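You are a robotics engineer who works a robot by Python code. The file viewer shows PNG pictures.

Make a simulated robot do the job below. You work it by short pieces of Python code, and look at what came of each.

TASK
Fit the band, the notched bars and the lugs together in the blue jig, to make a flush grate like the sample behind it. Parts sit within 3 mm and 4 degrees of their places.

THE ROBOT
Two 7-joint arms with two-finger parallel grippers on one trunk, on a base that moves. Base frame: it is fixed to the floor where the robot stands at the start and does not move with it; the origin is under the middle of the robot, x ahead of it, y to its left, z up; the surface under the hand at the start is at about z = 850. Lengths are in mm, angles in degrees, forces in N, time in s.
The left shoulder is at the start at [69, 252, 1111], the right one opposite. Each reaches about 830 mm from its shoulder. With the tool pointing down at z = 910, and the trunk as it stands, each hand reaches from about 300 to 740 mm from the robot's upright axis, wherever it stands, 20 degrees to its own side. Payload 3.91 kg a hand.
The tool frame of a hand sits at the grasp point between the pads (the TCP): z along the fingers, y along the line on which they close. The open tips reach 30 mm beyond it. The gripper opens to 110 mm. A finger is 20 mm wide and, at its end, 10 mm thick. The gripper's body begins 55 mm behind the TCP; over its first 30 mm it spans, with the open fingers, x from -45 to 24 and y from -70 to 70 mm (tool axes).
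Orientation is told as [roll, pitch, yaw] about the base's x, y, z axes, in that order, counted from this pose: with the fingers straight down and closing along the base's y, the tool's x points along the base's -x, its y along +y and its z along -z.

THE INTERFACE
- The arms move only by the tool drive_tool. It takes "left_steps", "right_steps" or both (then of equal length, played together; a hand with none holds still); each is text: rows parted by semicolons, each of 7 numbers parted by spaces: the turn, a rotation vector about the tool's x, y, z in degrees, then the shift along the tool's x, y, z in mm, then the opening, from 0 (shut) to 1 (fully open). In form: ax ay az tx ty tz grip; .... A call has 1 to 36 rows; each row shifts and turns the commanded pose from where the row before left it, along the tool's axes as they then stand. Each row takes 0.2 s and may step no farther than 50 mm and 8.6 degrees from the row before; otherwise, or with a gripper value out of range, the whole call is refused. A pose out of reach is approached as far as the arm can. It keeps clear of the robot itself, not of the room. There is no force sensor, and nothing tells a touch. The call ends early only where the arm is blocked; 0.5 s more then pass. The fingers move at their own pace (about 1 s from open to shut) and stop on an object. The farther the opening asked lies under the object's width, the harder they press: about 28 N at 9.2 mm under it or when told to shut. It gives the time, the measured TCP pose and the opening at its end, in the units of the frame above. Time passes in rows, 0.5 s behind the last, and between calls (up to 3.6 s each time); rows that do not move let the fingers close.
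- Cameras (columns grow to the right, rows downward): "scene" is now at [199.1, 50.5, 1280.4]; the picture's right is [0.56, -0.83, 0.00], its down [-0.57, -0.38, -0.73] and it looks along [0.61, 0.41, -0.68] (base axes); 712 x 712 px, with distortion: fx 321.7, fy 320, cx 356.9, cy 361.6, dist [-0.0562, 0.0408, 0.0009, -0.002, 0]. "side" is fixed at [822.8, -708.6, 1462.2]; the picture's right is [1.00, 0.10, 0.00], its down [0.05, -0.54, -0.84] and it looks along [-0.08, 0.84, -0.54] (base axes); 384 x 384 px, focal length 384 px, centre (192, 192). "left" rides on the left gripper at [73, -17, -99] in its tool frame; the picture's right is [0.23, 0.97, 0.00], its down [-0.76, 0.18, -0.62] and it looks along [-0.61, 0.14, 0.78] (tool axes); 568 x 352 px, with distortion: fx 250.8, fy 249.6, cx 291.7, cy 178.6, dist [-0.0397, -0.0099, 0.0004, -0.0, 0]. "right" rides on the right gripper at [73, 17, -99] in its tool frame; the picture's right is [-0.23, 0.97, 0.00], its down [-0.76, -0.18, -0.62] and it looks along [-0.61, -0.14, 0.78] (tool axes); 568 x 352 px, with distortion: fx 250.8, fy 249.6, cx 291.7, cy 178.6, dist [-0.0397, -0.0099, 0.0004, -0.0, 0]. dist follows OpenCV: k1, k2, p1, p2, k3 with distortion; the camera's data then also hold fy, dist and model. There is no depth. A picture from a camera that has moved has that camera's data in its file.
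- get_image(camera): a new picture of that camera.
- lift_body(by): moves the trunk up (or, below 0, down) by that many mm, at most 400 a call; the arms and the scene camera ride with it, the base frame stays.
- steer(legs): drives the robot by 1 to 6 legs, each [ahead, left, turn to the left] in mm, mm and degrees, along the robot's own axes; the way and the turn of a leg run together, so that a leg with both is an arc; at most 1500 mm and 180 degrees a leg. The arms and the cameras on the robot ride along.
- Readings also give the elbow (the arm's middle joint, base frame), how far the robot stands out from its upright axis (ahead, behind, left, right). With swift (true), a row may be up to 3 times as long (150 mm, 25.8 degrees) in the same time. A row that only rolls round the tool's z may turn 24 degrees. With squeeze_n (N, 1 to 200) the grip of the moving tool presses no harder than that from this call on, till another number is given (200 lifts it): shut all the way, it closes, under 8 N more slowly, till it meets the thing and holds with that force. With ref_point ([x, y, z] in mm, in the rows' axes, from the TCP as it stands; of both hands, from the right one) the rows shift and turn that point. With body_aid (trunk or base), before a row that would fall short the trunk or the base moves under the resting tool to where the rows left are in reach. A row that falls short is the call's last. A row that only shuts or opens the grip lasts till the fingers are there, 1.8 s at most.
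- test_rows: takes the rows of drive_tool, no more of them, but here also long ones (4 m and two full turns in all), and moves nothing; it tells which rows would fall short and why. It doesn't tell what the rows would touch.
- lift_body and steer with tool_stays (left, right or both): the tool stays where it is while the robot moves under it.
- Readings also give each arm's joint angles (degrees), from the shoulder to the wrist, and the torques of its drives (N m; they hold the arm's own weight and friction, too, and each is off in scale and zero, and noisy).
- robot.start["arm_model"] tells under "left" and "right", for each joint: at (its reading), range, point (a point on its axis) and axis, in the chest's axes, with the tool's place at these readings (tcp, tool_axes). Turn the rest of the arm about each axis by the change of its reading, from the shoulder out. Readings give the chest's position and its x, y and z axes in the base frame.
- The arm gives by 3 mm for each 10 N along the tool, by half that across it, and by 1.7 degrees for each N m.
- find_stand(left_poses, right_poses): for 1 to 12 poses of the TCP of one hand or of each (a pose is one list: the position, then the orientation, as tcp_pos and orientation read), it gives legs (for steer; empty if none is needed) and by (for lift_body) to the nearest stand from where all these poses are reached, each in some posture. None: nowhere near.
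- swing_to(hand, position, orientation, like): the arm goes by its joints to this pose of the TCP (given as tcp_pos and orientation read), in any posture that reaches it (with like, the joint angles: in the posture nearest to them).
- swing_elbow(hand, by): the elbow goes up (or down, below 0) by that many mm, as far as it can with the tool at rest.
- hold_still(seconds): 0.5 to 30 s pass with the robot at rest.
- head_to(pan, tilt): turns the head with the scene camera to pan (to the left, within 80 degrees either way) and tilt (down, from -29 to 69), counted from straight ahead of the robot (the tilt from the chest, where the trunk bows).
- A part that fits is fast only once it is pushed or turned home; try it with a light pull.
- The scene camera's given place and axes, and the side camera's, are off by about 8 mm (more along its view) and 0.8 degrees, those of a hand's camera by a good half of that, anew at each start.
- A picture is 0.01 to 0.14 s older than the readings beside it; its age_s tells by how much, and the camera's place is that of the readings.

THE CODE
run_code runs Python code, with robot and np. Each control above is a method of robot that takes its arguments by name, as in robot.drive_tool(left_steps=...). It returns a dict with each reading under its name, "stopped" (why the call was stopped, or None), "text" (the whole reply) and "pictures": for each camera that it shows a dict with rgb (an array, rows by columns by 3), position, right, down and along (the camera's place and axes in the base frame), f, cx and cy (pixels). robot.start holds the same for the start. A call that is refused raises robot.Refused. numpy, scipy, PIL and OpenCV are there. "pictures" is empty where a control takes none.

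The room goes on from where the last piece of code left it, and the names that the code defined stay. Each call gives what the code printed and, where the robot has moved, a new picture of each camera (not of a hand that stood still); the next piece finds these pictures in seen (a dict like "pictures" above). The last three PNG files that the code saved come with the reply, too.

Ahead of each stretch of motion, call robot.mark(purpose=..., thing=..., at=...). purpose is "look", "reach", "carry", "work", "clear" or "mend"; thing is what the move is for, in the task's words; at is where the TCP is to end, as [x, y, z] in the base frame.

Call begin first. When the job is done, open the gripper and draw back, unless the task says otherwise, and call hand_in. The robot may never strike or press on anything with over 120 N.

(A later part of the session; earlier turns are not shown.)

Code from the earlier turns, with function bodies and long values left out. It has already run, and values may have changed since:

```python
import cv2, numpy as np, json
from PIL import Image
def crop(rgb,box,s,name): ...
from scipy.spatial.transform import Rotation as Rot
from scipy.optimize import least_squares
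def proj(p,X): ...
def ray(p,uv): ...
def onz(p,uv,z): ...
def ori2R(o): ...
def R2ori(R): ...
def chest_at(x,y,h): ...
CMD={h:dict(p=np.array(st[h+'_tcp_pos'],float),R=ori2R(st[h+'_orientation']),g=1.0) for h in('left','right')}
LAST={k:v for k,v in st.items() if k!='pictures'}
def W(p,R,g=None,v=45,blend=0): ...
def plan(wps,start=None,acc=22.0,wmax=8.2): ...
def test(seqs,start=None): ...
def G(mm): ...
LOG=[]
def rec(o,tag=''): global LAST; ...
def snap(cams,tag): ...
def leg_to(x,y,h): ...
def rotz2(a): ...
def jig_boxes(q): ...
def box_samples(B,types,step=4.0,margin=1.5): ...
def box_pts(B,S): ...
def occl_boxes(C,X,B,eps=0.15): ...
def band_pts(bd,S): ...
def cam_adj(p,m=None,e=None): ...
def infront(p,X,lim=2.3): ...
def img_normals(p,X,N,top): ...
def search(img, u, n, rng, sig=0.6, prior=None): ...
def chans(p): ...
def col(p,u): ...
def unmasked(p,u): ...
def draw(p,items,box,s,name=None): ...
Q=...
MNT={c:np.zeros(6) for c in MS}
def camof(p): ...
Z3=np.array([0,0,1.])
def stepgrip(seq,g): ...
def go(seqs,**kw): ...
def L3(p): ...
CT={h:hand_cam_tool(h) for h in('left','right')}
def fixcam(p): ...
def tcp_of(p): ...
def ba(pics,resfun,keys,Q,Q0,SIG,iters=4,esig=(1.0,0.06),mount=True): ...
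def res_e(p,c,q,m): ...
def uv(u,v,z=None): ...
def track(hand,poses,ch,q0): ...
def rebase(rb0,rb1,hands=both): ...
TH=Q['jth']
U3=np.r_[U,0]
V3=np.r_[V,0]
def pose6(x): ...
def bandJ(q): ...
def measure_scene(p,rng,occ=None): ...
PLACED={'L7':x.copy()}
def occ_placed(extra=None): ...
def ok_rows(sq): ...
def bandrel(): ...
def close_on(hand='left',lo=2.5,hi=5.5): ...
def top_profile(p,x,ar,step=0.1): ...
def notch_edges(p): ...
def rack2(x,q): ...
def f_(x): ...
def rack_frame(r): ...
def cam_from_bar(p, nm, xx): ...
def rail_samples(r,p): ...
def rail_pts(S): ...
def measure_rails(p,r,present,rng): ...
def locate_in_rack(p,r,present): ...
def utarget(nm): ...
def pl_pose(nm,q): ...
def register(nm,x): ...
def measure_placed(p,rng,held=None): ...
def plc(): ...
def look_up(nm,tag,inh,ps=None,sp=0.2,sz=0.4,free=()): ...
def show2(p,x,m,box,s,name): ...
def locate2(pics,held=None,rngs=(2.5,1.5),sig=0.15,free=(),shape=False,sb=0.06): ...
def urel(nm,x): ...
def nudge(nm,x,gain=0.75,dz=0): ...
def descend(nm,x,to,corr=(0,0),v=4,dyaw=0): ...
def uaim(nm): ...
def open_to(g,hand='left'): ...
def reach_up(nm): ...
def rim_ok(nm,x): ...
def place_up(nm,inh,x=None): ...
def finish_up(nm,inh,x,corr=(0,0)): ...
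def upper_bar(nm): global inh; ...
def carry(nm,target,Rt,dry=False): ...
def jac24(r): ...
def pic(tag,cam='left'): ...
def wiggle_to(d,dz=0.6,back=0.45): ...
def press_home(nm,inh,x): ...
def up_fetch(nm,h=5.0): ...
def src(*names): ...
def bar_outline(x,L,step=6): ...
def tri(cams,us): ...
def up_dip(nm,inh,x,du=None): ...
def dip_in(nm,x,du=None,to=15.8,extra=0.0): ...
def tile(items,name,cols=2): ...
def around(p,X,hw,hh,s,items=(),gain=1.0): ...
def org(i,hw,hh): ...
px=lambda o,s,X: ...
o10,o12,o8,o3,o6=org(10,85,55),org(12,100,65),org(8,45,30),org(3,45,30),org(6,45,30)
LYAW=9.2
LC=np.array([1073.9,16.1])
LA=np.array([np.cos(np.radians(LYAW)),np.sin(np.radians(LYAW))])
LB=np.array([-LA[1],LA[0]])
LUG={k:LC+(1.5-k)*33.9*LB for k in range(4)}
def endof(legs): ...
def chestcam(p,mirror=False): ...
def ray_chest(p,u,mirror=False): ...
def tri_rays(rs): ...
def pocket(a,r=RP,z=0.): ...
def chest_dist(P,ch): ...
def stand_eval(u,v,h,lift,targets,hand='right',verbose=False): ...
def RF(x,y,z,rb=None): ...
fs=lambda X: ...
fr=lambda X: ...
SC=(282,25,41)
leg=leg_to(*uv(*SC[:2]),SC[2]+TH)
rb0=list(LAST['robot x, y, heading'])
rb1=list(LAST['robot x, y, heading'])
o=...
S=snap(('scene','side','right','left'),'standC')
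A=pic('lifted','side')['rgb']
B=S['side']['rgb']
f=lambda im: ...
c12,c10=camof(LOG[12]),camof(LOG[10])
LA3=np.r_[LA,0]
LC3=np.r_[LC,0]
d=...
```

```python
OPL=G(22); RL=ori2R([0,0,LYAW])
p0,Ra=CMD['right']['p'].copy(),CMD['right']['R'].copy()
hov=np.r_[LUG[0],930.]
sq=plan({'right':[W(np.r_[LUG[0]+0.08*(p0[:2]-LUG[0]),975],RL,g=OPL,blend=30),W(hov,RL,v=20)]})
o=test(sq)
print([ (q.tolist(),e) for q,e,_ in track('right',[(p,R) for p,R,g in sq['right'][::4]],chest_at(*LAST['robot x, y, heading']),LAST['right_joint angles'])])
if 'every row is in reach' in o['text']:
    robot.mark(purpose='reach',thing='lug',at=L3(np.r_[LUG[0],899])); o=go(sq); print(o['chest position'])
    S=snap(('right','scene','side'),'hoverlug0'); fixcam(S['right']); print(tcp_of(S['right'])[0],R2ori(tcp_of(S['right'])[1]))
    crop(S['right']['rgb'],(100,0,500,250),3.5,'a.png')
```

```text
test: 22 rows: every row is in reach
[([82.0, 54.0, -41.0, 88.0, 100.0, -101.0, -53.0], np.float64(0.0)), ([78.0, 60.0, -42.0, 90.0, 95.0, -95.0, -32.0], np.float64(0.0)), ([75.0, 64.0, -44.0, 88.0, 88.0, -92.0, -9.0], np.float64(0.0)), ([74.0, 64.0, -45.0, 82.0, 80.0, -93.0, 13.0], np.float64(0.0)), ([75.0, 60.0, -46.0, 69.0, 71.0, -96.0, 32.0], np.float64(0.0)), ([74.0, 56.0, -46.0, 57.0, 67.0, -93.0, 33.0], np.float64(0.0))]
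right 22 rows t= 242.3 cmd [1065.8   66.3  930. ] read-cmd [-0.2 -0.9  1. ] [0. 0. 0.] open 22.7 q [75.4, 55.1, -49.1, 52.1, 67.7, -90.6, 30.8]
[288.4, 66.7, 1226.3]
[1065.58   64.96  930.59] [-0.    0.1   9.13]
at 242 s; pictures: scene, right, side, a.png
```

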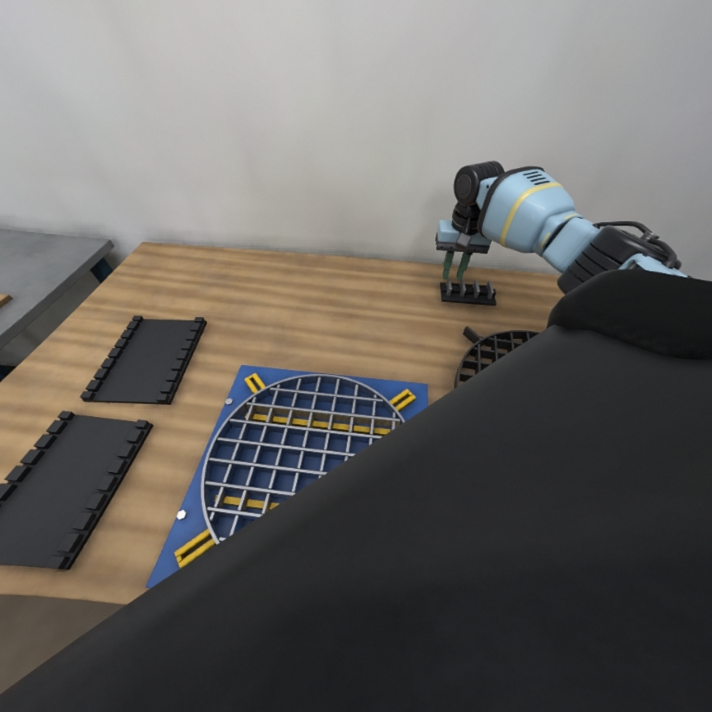

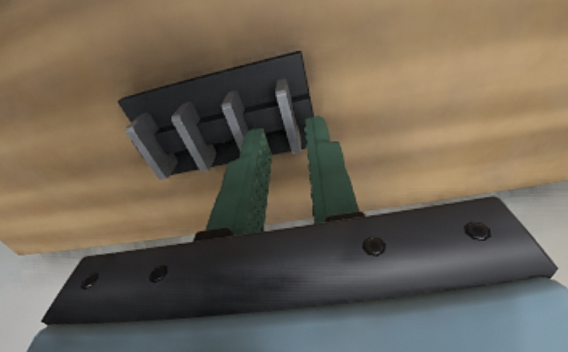

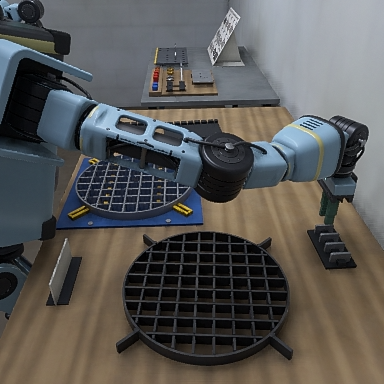

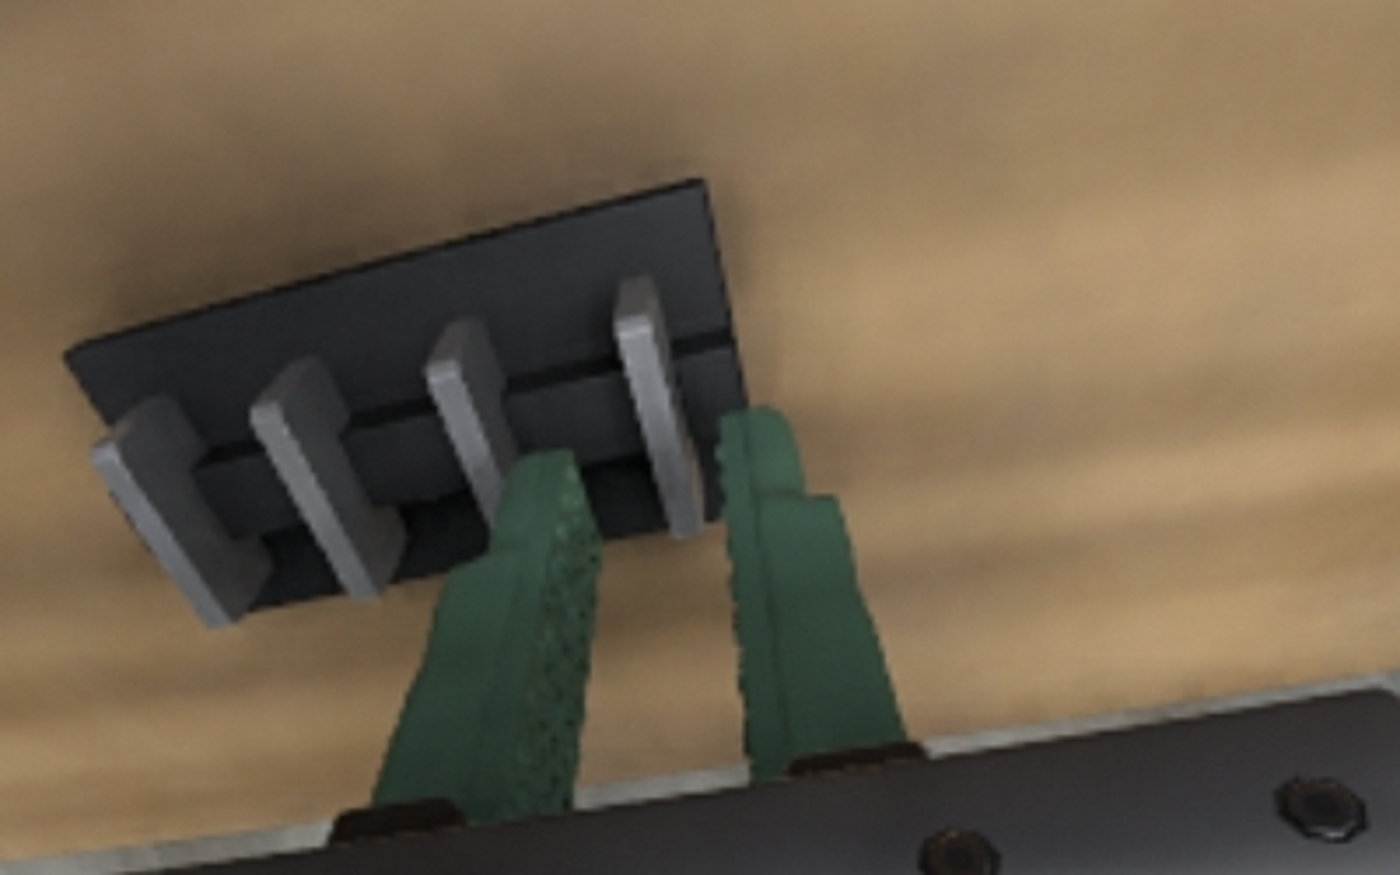

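```python
Q.update(gx=LC[0],gy=LC[1],ga=LYAW,gs=33.9,gl=44.6,gt=6.0,gz=881.2,gpa=32.5,gpb=67.0,gpz=856.3,grw=5.8,grz=865.5)
for k in range(4): Q['g%du'%k]=0.; Q['g%dv'%k]=0.
LUGIN={0,1,2,3}
def lug_c(k,q): return np.array([q['gx'],q['gy']])+rotz2(q['ga'])@[q['g%du'%k],(1.5-k)*q['gs']+q['g%dv'%k]]
def lrack_boxes(q,present):
    B=[[q['gx'],q['gy'],q['ga'],q['gpa'],q['gpb'],850,q['gpz']],[q['gx'],q['gy'],q['ga'],q['grw'],q['gpb'],q['gpz'],q['grz']]]
    for k in present: c=lug_c(k,q); B.append([c[0],c[1],q['ga'],q['gl']/2,q['gt']/2,q['gz']-25,q['gz']])
    return np.array(B)
def measure_lrack(p,present,rng):
    fixcam(p); present=sorted(present); c=camof(p); B=lrack_boxes(Q,present); S=[]
    for i in range(len(B)):
        hu,hv=B[i,3:5]
        for nu,nv in((1,0),(-1,0),(0,1),(0,-1)):
            h=hv if nu else hu; st=(4 if i<2 else (1.5 if nu else 3)); n=int(2*(h-1.2)/st)+1
            for s in np.linspace(-1,1,n)*(h-1.2)/h:
                for lz in((1,0) if i==0 else (1,)):
                    if i==1 and nv: continue
                    S.append([i,nu if nu else s,nv if nv else s,lz,nu,nv])
    S=np.array(S,float); X,N=box_pts(B,S); C=c['position']; facing=((C-X)*N).sum(1)>0
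    ok=infront(c,X)&~occl_boxes(C,X,B,0.15)
    ok&=np.where(S[:,0]==0,facing==(S[:,3]==0),True)&np.where(S[:,0]==1,facing,True)
    ok&=(S[:,0]>=2)|~occl_boxes(C,X,B[2:]+[0,0,0,1.5,1.5,0,1.5],0)
    S,X,N,facing=S[ok],X[ok],N[ok],facing[ok]; u,n=img_normals(c,X,N,S[:,3]==1); ok=unmasked(p,u); S,u,n,facing=S[ok],u[ok],n[ok],facing[ok]
    ch=chans(p); co=col(p,u+2.5*n); wood=co[:,0]>co[:,2]*1.25; off=np.zeros(len(S)); sr=np.zeros(len(S))
    for m,k in(((S[:,0]==0),'nR'),((S[:,0]==1),'Y'),((S[:,0]>=2)&wood,'BR'),((S[:,0]>=2)&~wood,'Y')):
        if m.any(): off[m],sr[m]=search(ch[k],u[m],n[m],rng)
    good=(sr>3)&((S[:,0]!=0)|wood); m=(S[good],(u+off[:,None]*n)[good],n[good])
    def fn(c,q,mm,m=m): return ((proj(c,box_pts(lrack_boxes(q,present),m[0])[0])-m[1])*m[2]).sum(1)/0.5
    fn.m=m; fn.present=present; p['lr']=fn
res_l=lambda p,c,q,m:p['lr'](c,q,m)
def show_l(p,box,s,name=None,gain=1.3):
    m=p['lr'].m; q=dict(p); q['rgb']=np.clip(p['rgb']*gain,0,255).astype(np.uint8)
    return draw(q,[(proj(camof(p),box_pts(lrack_boxes(Q,p['lr'].present),m[0])[0]),(0,255,0)),(m[1],(255,0,0))],box,s,name)
ph=S['right']; pics=[ph,LOG[10],LOG[12]]; sv=[np.array(p.get('e',np.zeros(6))).copy() for p in pics]
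keys=['gx','gy','ga','gs','gl','gt','gz','gpa','gpb','gpz','grw','grz']+['g%d%s'%(k,a) for k in range(4) for a in 'uv']; q0=dict(Q)
sg=dict(gx=2,gy=2,ga=1,gs=0.5,gl=1.5,gt=1,gz=0.7,gpa=2,gpb=2,gpz=0.7,grw=1,grz=1.5,**{'g%d%s'%(k,a):0.3 for k in range(4) for a in 'uv'})
for rng in(4,3,2,1.5):
    for p in pics: measure_lrack(p,LUGIN,rng)
    sd,st,_=ba(pics,res_l,keys,Q,q0,sg,iters=2,mount=False)
print({k:(round(Q[k],2),round(sd[k],2)) for k in keys},st,[p['e'].round(2) for p in pics])
show_l(ph,(105,35,330,195),6.2,'a.png'); show_l(LOG[12],(68,181,268,271),7,'b.png')
tt,Rr=tcp_of(ph); print('lug0 in hand',Rr.T@(np.r_[lug_c(0,Q),Q['gz']]-tt),R2ori(Rr),tt-CMD['right']['p'])
```

```text
{'gx': (1074.79, np.float64(0.61)), 'gy': (15.06, np.float64(0.52)), 'ga': (9.39, np.float64(0.12)), 'gs': (34.19, np.float64(0.19)), 'gl': (44.6, np.float64(0.36)), 'gt': (6.23, np.float64(0.14)), 'gz': (881.4, np.float64(0.38)), 'gpa': (34.53, np.float64(0.26)), 'gpb': (67.09, np.float64(0.33)), 'gpz': (856.43, np.float64(0.45)), 'grw': (7.8, np.float64(0.4)), 'grz': (866.42, np.float64(0.7)), 'g0u': (-0.07, np.float64(0.23)), 'g0v': (-0.07, np.float64(0.25)), 'g1u': (-0.03, np.float64(0.24)), 'g1v': (-0.09, np.float64(0.19)), 'g2u': (-0.08, np.float64(0.23)), 'g2v': (-0.14, np.float64(0.19)), 'g3u': (-0.17, np.float64(0.24)), 'g3v': (-0.13, np.float64(0.25))} [(201, 0.35), (122, 0.24), (44, 0.36)] [array([ 0.09,  0.22, -0.47,  0.  ,  0.02, -0.  ]), array([-0.32, -0.26, -0.08, -0.02,  0.01, -0.01]), array([ 0.12,  0.17, -0.01,  0.  ,  0.  ,  0.01])]
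lug0 in hand [-0.88  0.28 48.7 ] [0.01 0.11 9.13] [-0.13 -1.12  0.1 ]
at 242 s; pictures: a.png, b.png
```

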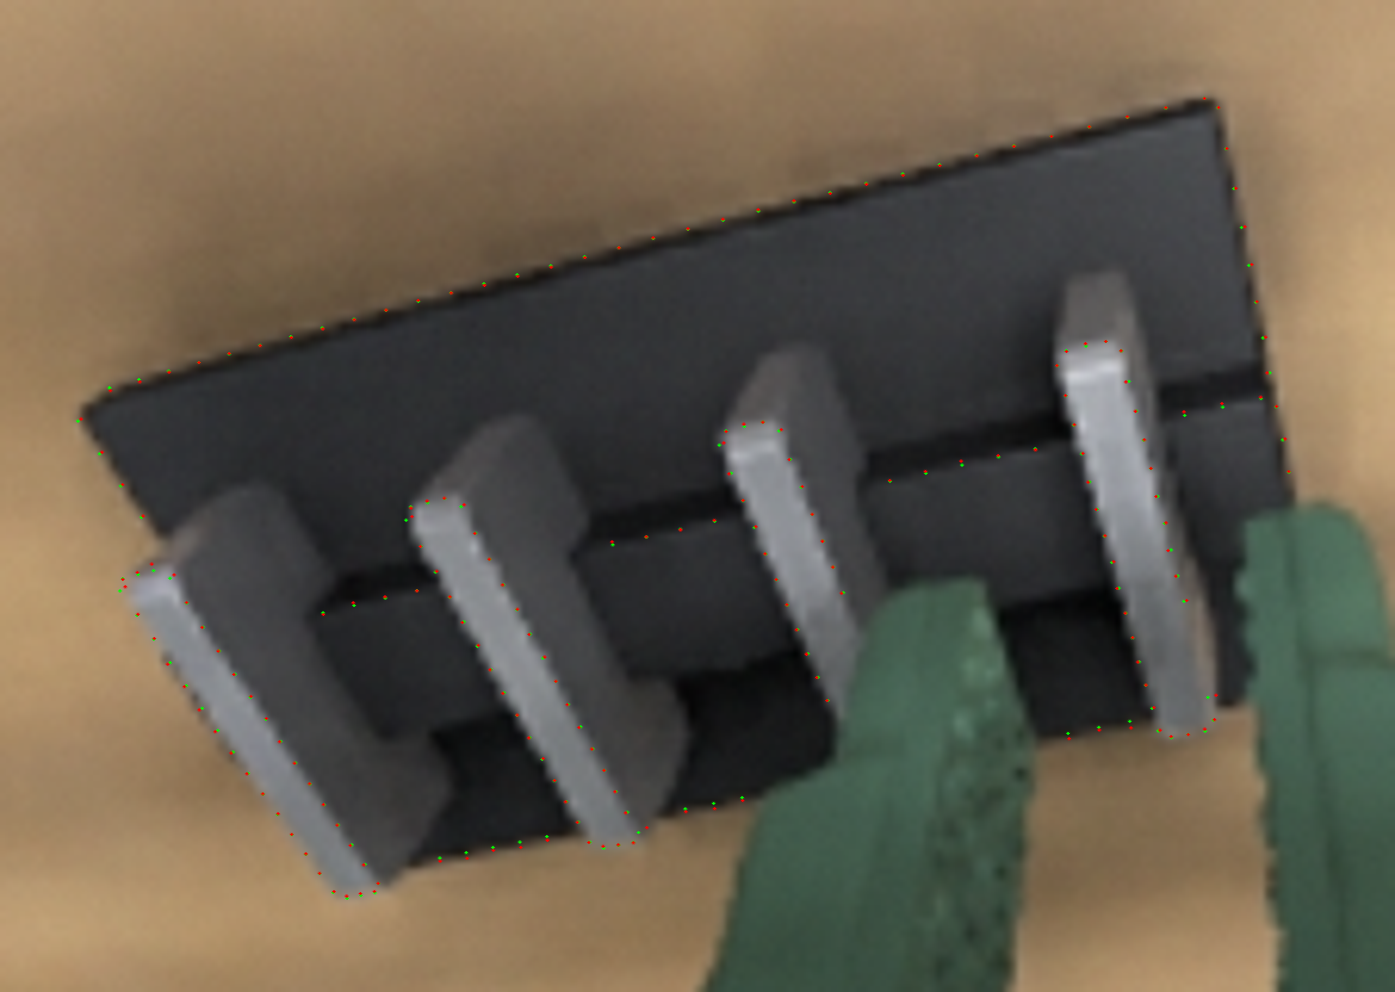

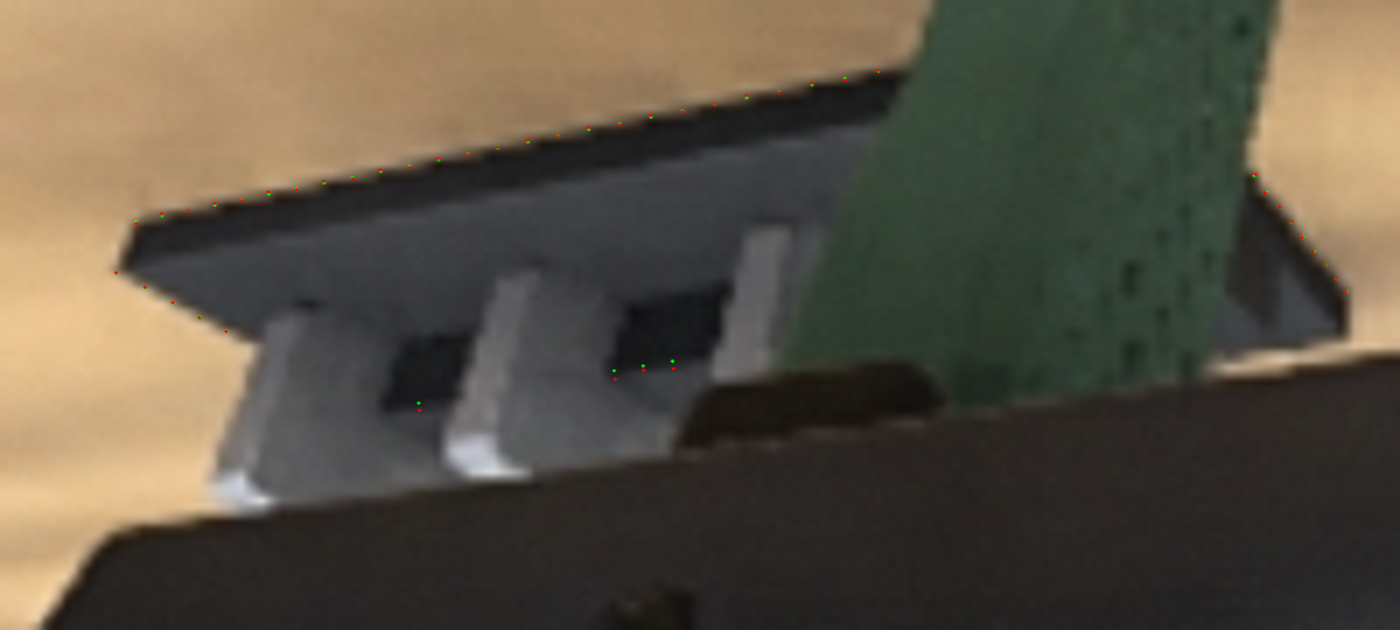

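```python
def locate_lrack(p):
    p['e']=np.zeros(6); p['esig']=[1.5,1.5,1.2,0.08,0.08,0.12]
    for rng in(5,3,2,1.5):
        measure_lrack(p,LUGIN,rng); sd,st,sda=ba([p],res_l,[],Q,Q,{},iters=2,mount=False)
    return st,sda[:3].round(2)
def astride_lug(k):
    p=snap(['right'],'astridelug%d'%k)['right']; fixcam(p); st=locate_lrack(p); tt,Rr=tcp_of(p)
    inh=Rr.T@(np.r_[lug_c(k,Q),Q['gz']]-tt); print('lug',k,st,'e',p['e'].round(2),'inh',inh,'ori',R2ori(Rr),'tcp-cmd',tt-CMD['right']['p'])
    show_l(p,(60,30,400,240),4,'c.png'); return inh,p
RL=ori2R([0,0,Q['ga']+0.07])
pp=CMD['right']['p']+Rr@np.array([-0.88,0.28,48.7-17.5])
sq=plan({'right':[W(pp,RL,v=14)]}); sq['right']=stepgrip(sq['right'],OPL); ok_rows(sq)
o=go(sq); inh,pa=astride_lug(0)
```

```text
right 3 rows t= 243.3 cmd [1066.5   66.7  898.8] read-cmd [-0.9 -1.  -0.2] [-0.12  0.08  0.14] open 22.7 q [73.6, 52.9, -49.2, 48.1, 67.0, -87.1, 28.6]
lug 0 ([(185, 0.28)], array([0.21, 0.2 , 0.23])) e [ 0.36  0.48 -0.07 -0.01  0.02 -0.01] inh [ 0.69 -1.05 17.19] ori [-0.08  0.15  9.61] tcp-cmd [ 0.38  0.06 -0.21]
at 243 s; pictures: scene, right, side, c.png
```

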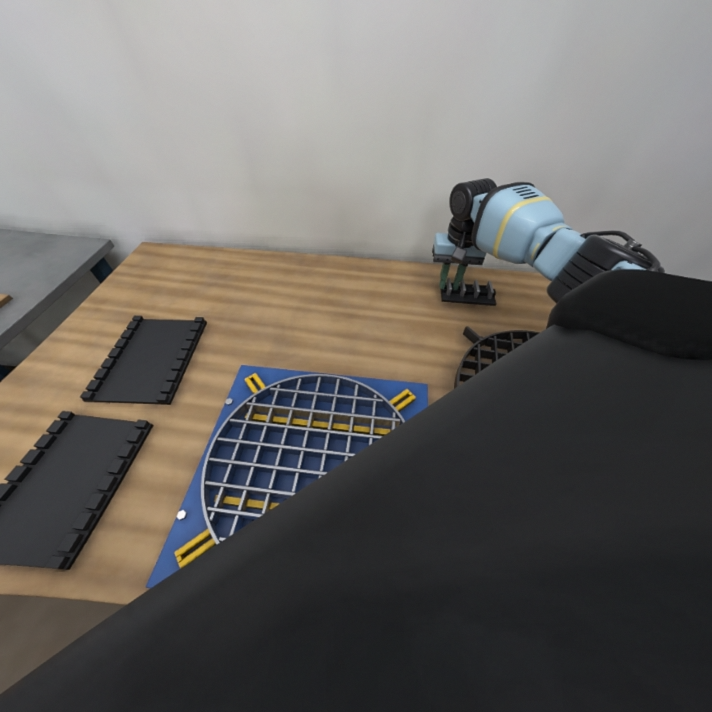

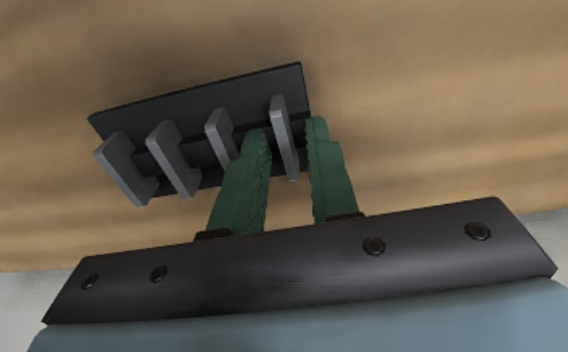

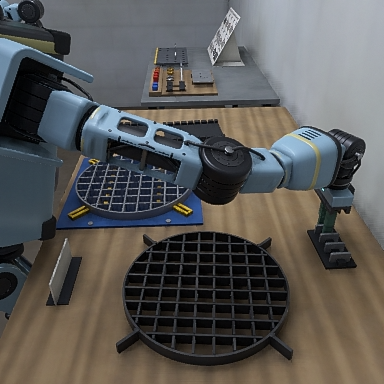

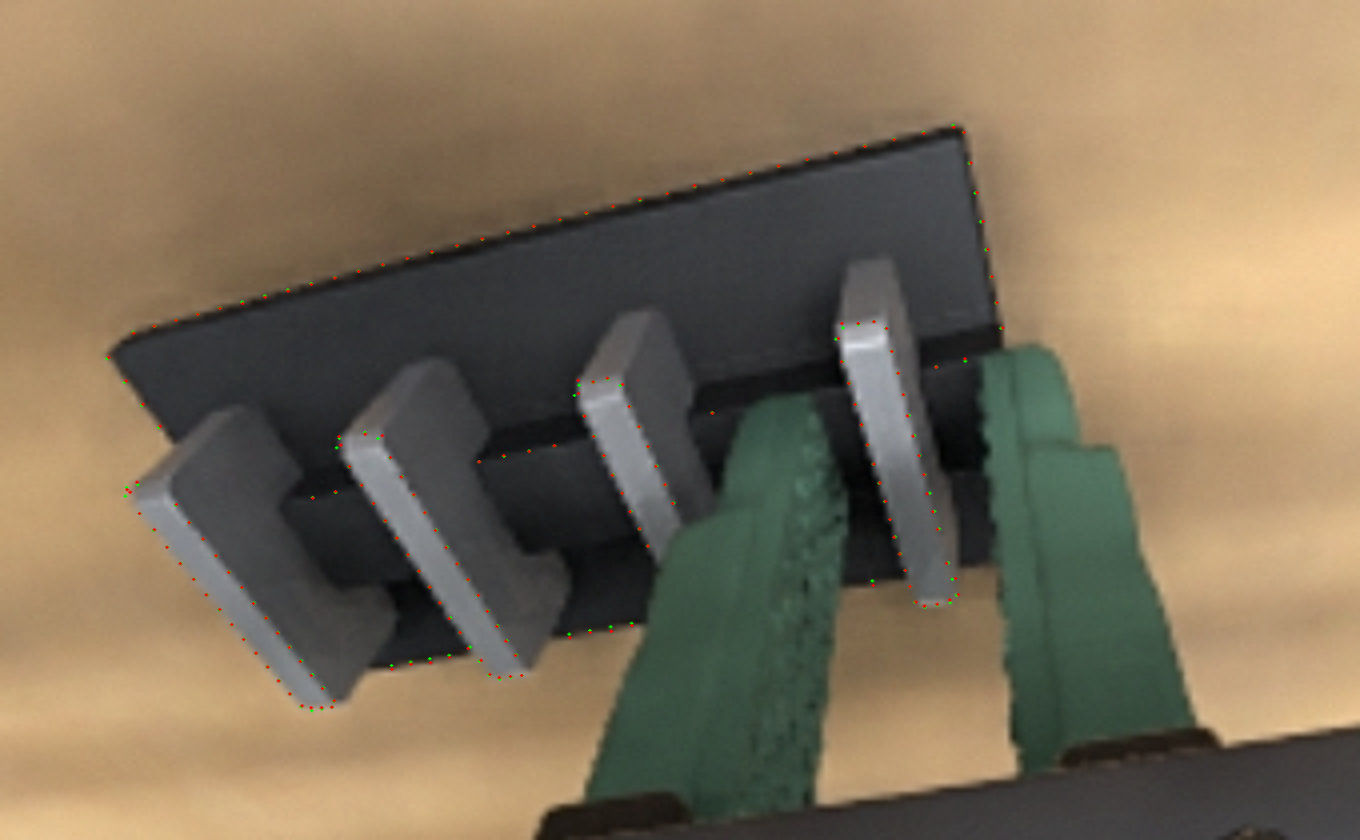

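```python
def pframe(a):
    t=np.radians(a+Q['jth']); return np.array([np.cos(t),np.sin(t),0]),np.array([-np.sin(t),np.cos(t),0])
def lug_target(a,yaw,inh,r,lat,zb):
    er,et=pframe(a); Rt=ori2R([0,0,Q['jth']+yaw]); top=np.array([Q['jx'],Q['jy'],Q['zp']+zb+25])+r*er+lat*et
    return top-Rt@np.array([inh[0],0,inh[2]]),Rt
def carry_lug(k,a,yaw,inh,via=(),zc=955,r=195.6,zb=14.5):
    tgt,Rt=lug_target(a,yaw,inh,r,0,zb); p0,Ra=CMD['right']['p'].copy(),CMD['right']['R']
    sq=plan({'right':[W(np.r_[p0[:2],zc],Ra,v=25,blend=20)]+list(via)+[W(np.r_[tgt[:2],zc],Rt,blend=16),W(tgt,Rt,v=13)]})
    sq['right']=stepgrip(sq['right'],0.); sq['right']+=sq['right'][-1:]; ok_rows(sq)
    close_on('right',4.0,7.5); snap(['right'],'closedlug%d'%k)
    robot.mark(purpose='carry',thing='lug',at=L3(lug_target(a,yaw,inh,193,0,0)[0])); o=go(sq); LUGIN.discard(k)
    if o['stopped'] or not 4<o['right_opening']<7.5: raise RuntimeError('grip')
    print(o['chest position'])
carry_lug(0,45,45,inh)
S=snap(('right','scene','side'),'hoverP0')
tile([np.array(Image.fromarray(p['rgb']).crop((190,30,400,230)).resize((735,700),Image.BICUBIC)) for p in(pic('closedlug0','right'),S['right'])],'a.png')
```

```text
right 1 rows t= 243.9 cmd [1066.5   66.7  898.8] read-cmd [ 0.4 -0.3  0.8] [-0.12  0.08  0.14] open 5.1 q [73.5, 53.0, -49.2, 48.2, 67.0, -87.0, 28.5]
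right 19 rows t= 247.9 cmd [672.8 399.8 914.6] read-cmd [-0.4  0.  -1.5] [-0.04 -0.22 -0.27] open 5.1 q [78.3, 15.6, -67.2, 80.2, 60.4, -98.4, 53.5]
[288.4, 66.9, 1226.1]
at 248 s; pictures: scene, right, side, a.png
```

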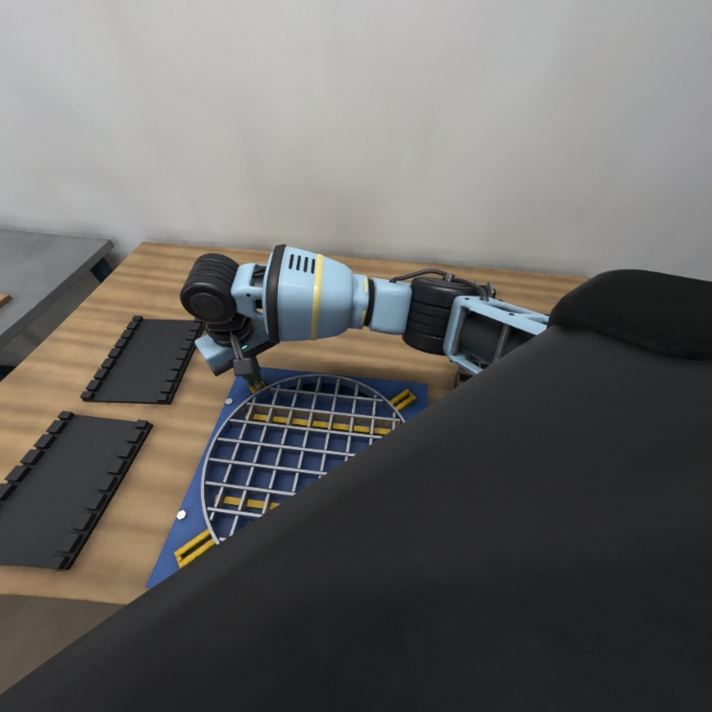

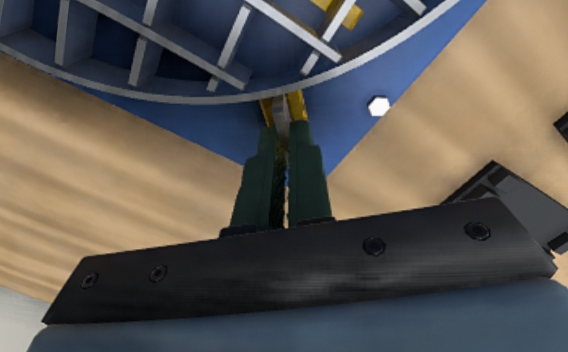

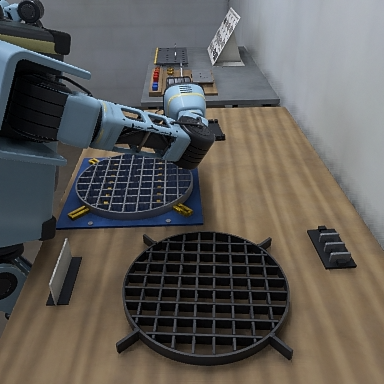

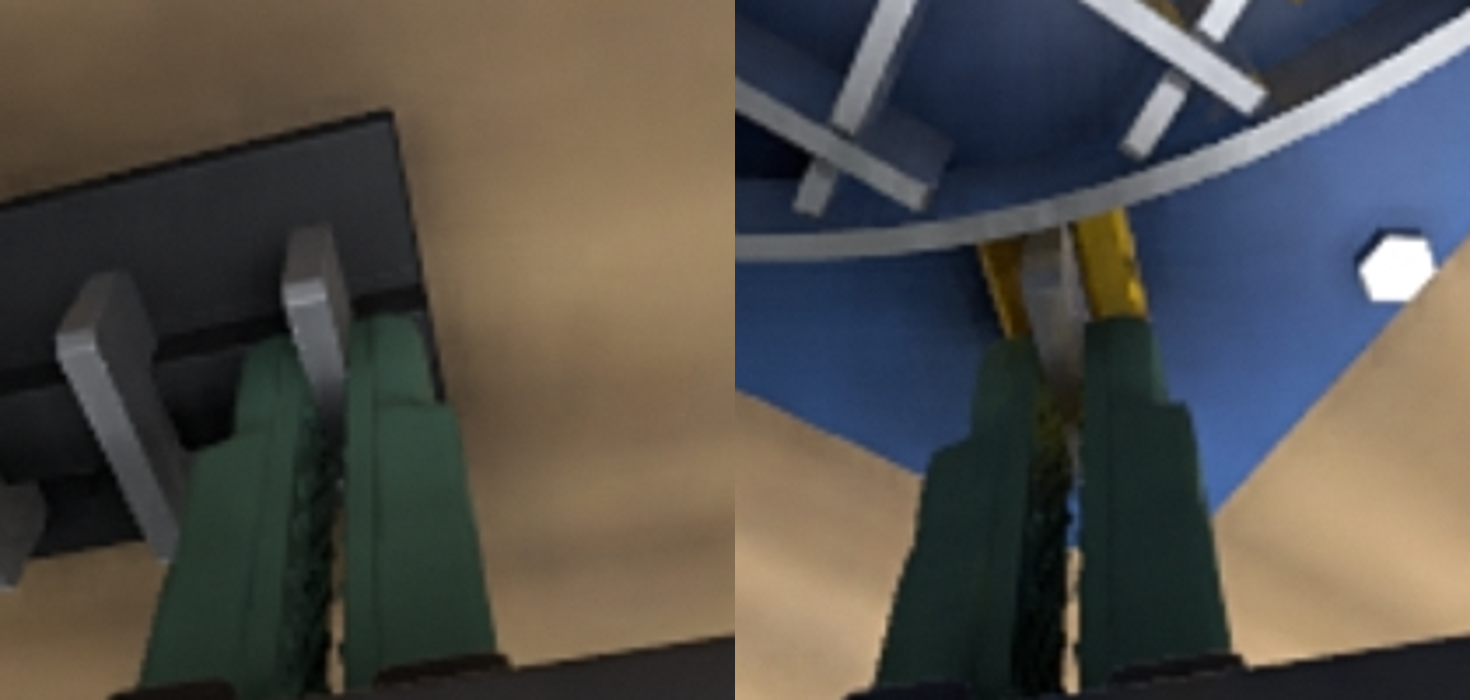

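```python
def lug_edges(inh,pit=0.):
    # samples in the tool frame: x,y,z, normal(2), kind
    L,t=Q['gl']/2,Q['gt']/2; S=[]
    for x in np.arange(8,L-1,1.5): S+=[[x,t,0,0,1,0,0],[x,-t,0,0,-1,0,0]]
    for y in(-1.5,0,1.5): S+=[[L,y,0,1,0,0,1],[L,y,25,0,0,1,2]]
    for z in np.arange(3,23,2.): S+=[[L,-t,z,0,-1,0,3]]
    return np.array(S,float)
def tool_cam(h='right'): return cam_adj(CT[h],MNT[h])
def lug_pts(S,x): return S[:,:3]@Rot.from_euler('yx',[x[3],x[4]],degrees=True).as_matrix().T+x[:3]
def lug_in_hand(p,inh,sig=(0.3,1.0,0.3,0.3,1.0),kinds=(0,1,2,3)):
    c=tool_cam(); S=lug_edges(inh); S=S[np.isin(S[:,6],kinds)]; x0=np.array([inh[0],0,inh[2],0,0.]); x=x0.copy()
    for rng in(2.5,1.5):
        X=lug_pts(S,x); u=proj(c,X); T=np.where(S[:,6:7]==0,[1,0,0],np.where(S[:,6:7]==3,[0,0,1],[0,1,0]))
        t=proj(c,X+0.1*T)-u; t/=np.linalg.norm(t,axis=1,keepdims=True); n=np.stack([t[:,1],-t[:,0]],1); n*=np.sign(((proj(c,X+0.1*S[:,3:6])-u)*n).sum(1))[:,None]
        off,sr=search(chans(p)['Y'],u,n,rng); g=sr>3; e=u+off[:,None]*n
        s=least_squares(lambda x:np.r_[((proj(c,lug_pts(S[g],x))-e[g])*n[g]).sum(1)/0.7,(x-x0)/sig],x,loss='cauchy'); x=s.x
    return x,(proj(c,lug_pts(S[g],x)),e[g])
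def lug_outline(x):
    L,t=22.5,3; P=[[a,y,z] for a in np.arange(-L,L+0.1,2.5) for y,z in((t,0),(-t,0),(t,25))]+[[L,y,z] for y in(t,-t) for z in np.arange(0,25.1,2.5)]+[[L,y,z] for y in(-1.5,0,1.5) for z in(0,25)]
    return lug_pts(np.array(P,float),x)
def locate_r(p,rngs=(4,2.5,1.5)):
    fixcam(p); p['e']=np.zeros(6); p['esig']=[1.5,1.5,1.2,0.07,0.07,0.1]
    for rng in rngs:
        tt,Rr=tcp_of(p); held=np.array([[tt[0],tt[1],R2ori(Rr)[2],25,4,tt[2]-44,tt[2]-15]]); occ=occ_placed(np.vstack([held]+list(LUGBOX.values())))
        measure_scene(p,rng,occ); measure_placed(p,rng,held); sd,st,sda=ba([p],res_e,[],Q,Q,{},iters=2,mount=False)
    return st,sda[:3].round(2)
LUGBOX={}
def lug_rel(p,a,xh):
    tt,Rr=tcp_of(p); er,et=pframe(a); Rl=Rr@Rot.from_euler('yx',[xh[3],xh[4]],degrees=True).as_matrix(); bot=tt+Rr@xh[:3]+Rl@[0,0,25]-np.array([Q['jx'],Q['jy'],Q['zp']]); ax=Rl[:,0]*np.sign(Rl[:,0]@er)
    return np.array([bot@er,bot@et,bot[2],np.degrees(np.arcsin(ax@et)),np.degrees(np.arcsin(ax[2]))])
def show_r(p,xh,box=(60,0,480,200),s=3.3,name='a.png'):
    c=camof(p); it=[(proj(c,box_pts(jig_boxes(Q),p['mj'][0])[0]),(0,255,0)),(p['mj'][1],(255,0,0)),(proj(c,band_pts(bandJ(Q),p['mb'][0])[0]),(0,255,0)),(p['mb'][1],(255,0,0))]
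    for nm,fn in p['extra'].items(): t,R=pose6(PLACED[nm]); it+=[(proj(c,fn.m[0][:,:3]@R.T+t),(0,255,0)),(fn.m[1],(255,0,0))]
    it+=[(proj(tool_cam(),lug_outline(xh)),(0,255,255))]
    q=dict(p); q['rgb']=np.clip(p['rgb']*1.5,0,255).astype(np.uint8); return draw(q,it,box,s,name)
pc=pic('closedlug0','right'); fixcam(pc); xh,m=lug_in_hand(pc,inh); print('in hand',xh)
p=S['right']; print(locate_r(p),p['e'],'rel r,lat,z,yaw,pitch',lug_rel(p,45,xh),'tcp-cmd',tcp_of(p)[0]-CMD['right']['p'])
show_r(p,xh)
q=dict(pc); q['rgb']=np.clip(pc['rgb']*1.5,0,255).astype(np.uint8); q2=dict(p); q2['rgb']=np.clip(p['rgb']*2.2,0,255).astype(np.uint8)
tile([draw(q,[(m[0],(0,255,0)),(m[1],(255,0,0))],(245,75,320,165),9.5),draw(q2,[(m[0],(0,255,0))],(245,75,320,165),9.5)],'b.png')
```

```text
in hand [ 0.67 -0.33 17.21 -0.03 -1.66]
([(301, 0.39)], array([0.18, 0.18, 0.16])) [-1.07  0.02  0.54 -0.04 -0.04 -0.03] rel r,lat,z,yaw,pitch [194.7    0.91  13.87  -0.25   0.1 ] tcp-cmd [-1.16 -0.35 -0.62]
at 248 s; pictures: a.png, b.png
```

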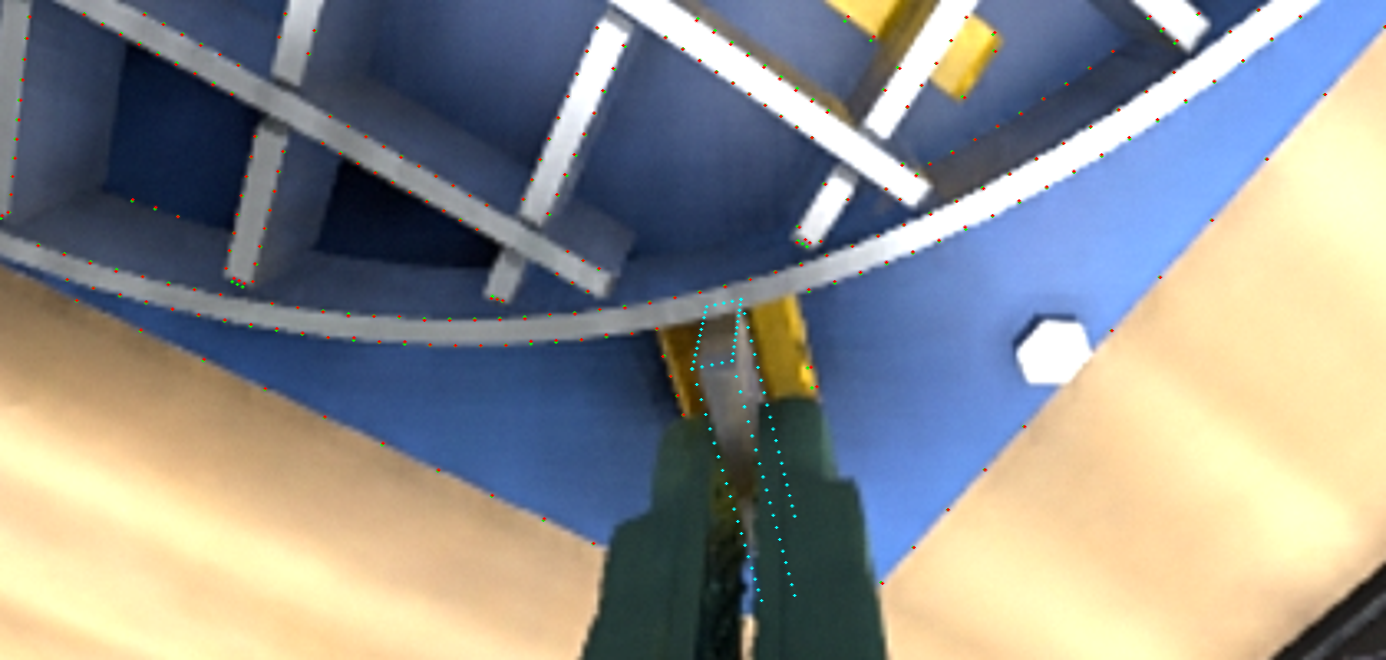

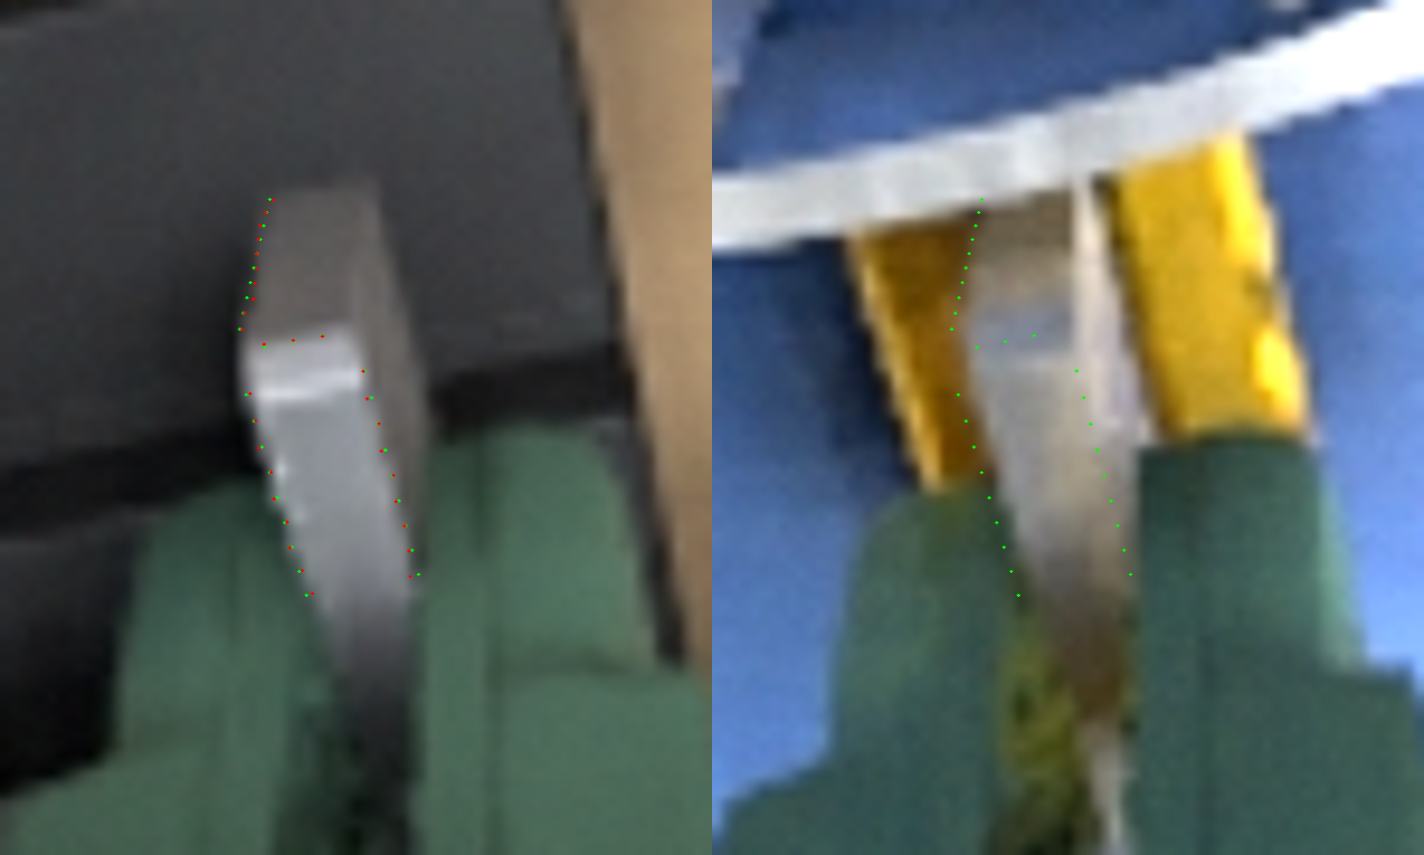

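```python
def lug_lat(p,xh):
    # sideways place of the held lug from its two silhouette edges, in the blue channel
    c=tool_cam(); L,t=22.5,3.0
    S=np.array([[x,-t,0.3,0,-1,0,0] for x in np.arange(13,21.6,1.)]+[[L-0.3,-t,z,0,-1,0,3] for z in np.arange(2,14,1.5)]+[[x,t,24.7,0,1,0,4] for x in np.arange(12,20,1.)],float)
    x=xh.copy(); x[1]=0.1; x[3]=x[4]=0
    X=lug_pts(S,x); u=proj(c,X); T=np.where(S[:,6:7]==3,[0,0,1],[1,0,0]); t_=proj(c,X+0.1*T)-u; t_/=np.linalg.norm(t_,axis=1,keepdims=True); n=np.stack([t_[:,1],-t_[:,0]],1)
    d=((proj(c,X+0.1*S[:,3:6])-u)*n).sum(1)/0.1; n*=np.sign(d)[:,None]; off,sr=search(chans(p)['B'],u,n,2.0)
    y=0.1+off/np.abs(d)*S[:,4]
    return [np.round([np.median(y[(S[:,6]==k)]),np.std(y[S[:,6]==k]),np.median(sr[S[:,6]==k])],2) for k in(0,3,4)]
print(lug_lat(p,xh)); print(lug_lat(pc,xh))
xh=np.array([0.67,0.15,17.2,0,0]); print(lug_rel(p,45,xh))
B=jig_boxes(Q); S_=box_samples(B,[None]*19+['t']*12,3); X,N=box_pts(B,S_); near=np.linalg.norm(X[:,:2]-pocket(45)[:2],axis=1)<40
draw(q2,[(proj(camof(p),X[near]),(255,0,0)),(proj(tool_cam(),lug_outline(xh)),(0,255,255))],(245,75,320,165),11,'b.png')
```

```text
[array([ 0.32,  0.09, 19.54]), array([ 0.12,  0.14, 15.25]), array([ 0.2 ,  0.11, 30.88])]
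[array([-0.43,  0.13, 41.24]), array([-0.06,  0.15, 15.98]), array([-0.28,  0.09, 11.34])]
[194.69   0.68  13.86  -0.25   0.07]
at 248 s; pictures: b.png
```

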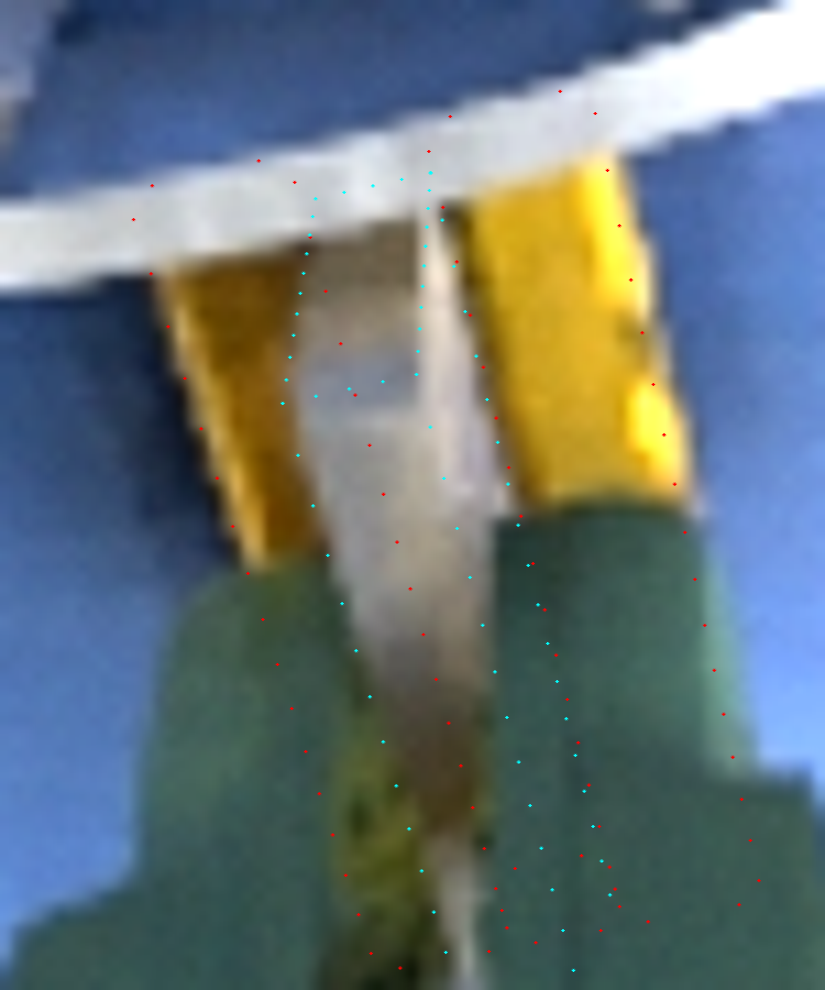

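```python
def lug_move(a,rel,z,r=193.1,gain=1.0,v=4,lead=1.0):
    er,et=pframe(a); p0,Ra=CMD['right']['p'].copy(),CMD['right']['R'].copy(); d=gain*((r-rel[0])*er-rel[1]*et); h=rel[2]-z
    Rn=Rot.from_euler('z',-gain*rel[3],degrees=True).as_matrix()@Ra
    sq=plan({'right':[W(p0+d-lead*Z3,Rn,v=3,blend=0.8),W(p0+d-h*Z3,Rn,v=v)]},acc=5); sq['right']=stepgrip(sq['right'],0.); return go(sq)
def lug_look(a,xh,tag):
    p=snap(['right'],tag)['right']; st=locate_r(p); rel=lug_rel(p,a,xh)
    print(tag,st,'rel r,lat,z,yaw,pitch',rel,'tcp-cmd',tcp_of(p)[0]-CMD['right']['p'],'lat in hand',[l[0] for l in lug_lat(p,xh)])
    show_r(p,xh); q2=dict(p); q2['rgb']=np.clip(p['rgb']*2.0,0,255).astype(np.uint8)
    tile([draw(q2,[],(240,65,325,165),8),draw(q2,[(proj(tool_cam(),lug_outline(xh)),(0,255,255))],(240,65,325,165),8)],'b.png'); return rel,p
rel=lug_rel(p,45,xh); lug_move(45,rel,6.5)
rel,p=lug_look(45,xh,'halfP0')
```

```text
right 3 rows t= 248.7 cmd [672.4 398.1 907.2] read-cmd [-1.5  0.2 -0.8] [-0.04 -0.22 -0.02] open 5.1 q [77.6, 15.8, -67.5, 80.3, 59.9, -97.7, 53.0]
halfP0 ([(308, 0.38)], array([0.17, 0.17, 0.14])) rel r,lat,z,yaw,pitch [192.96   0.21   6.61   0.23   0.06] tcp-cmd [-1.41 -0.33 -0.51] lat in hand [np.float64(0.33), np.float64(0.92), np.float64(0.27)]
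at 249 s; pictures: scene, right, side, a.png, b.png
```

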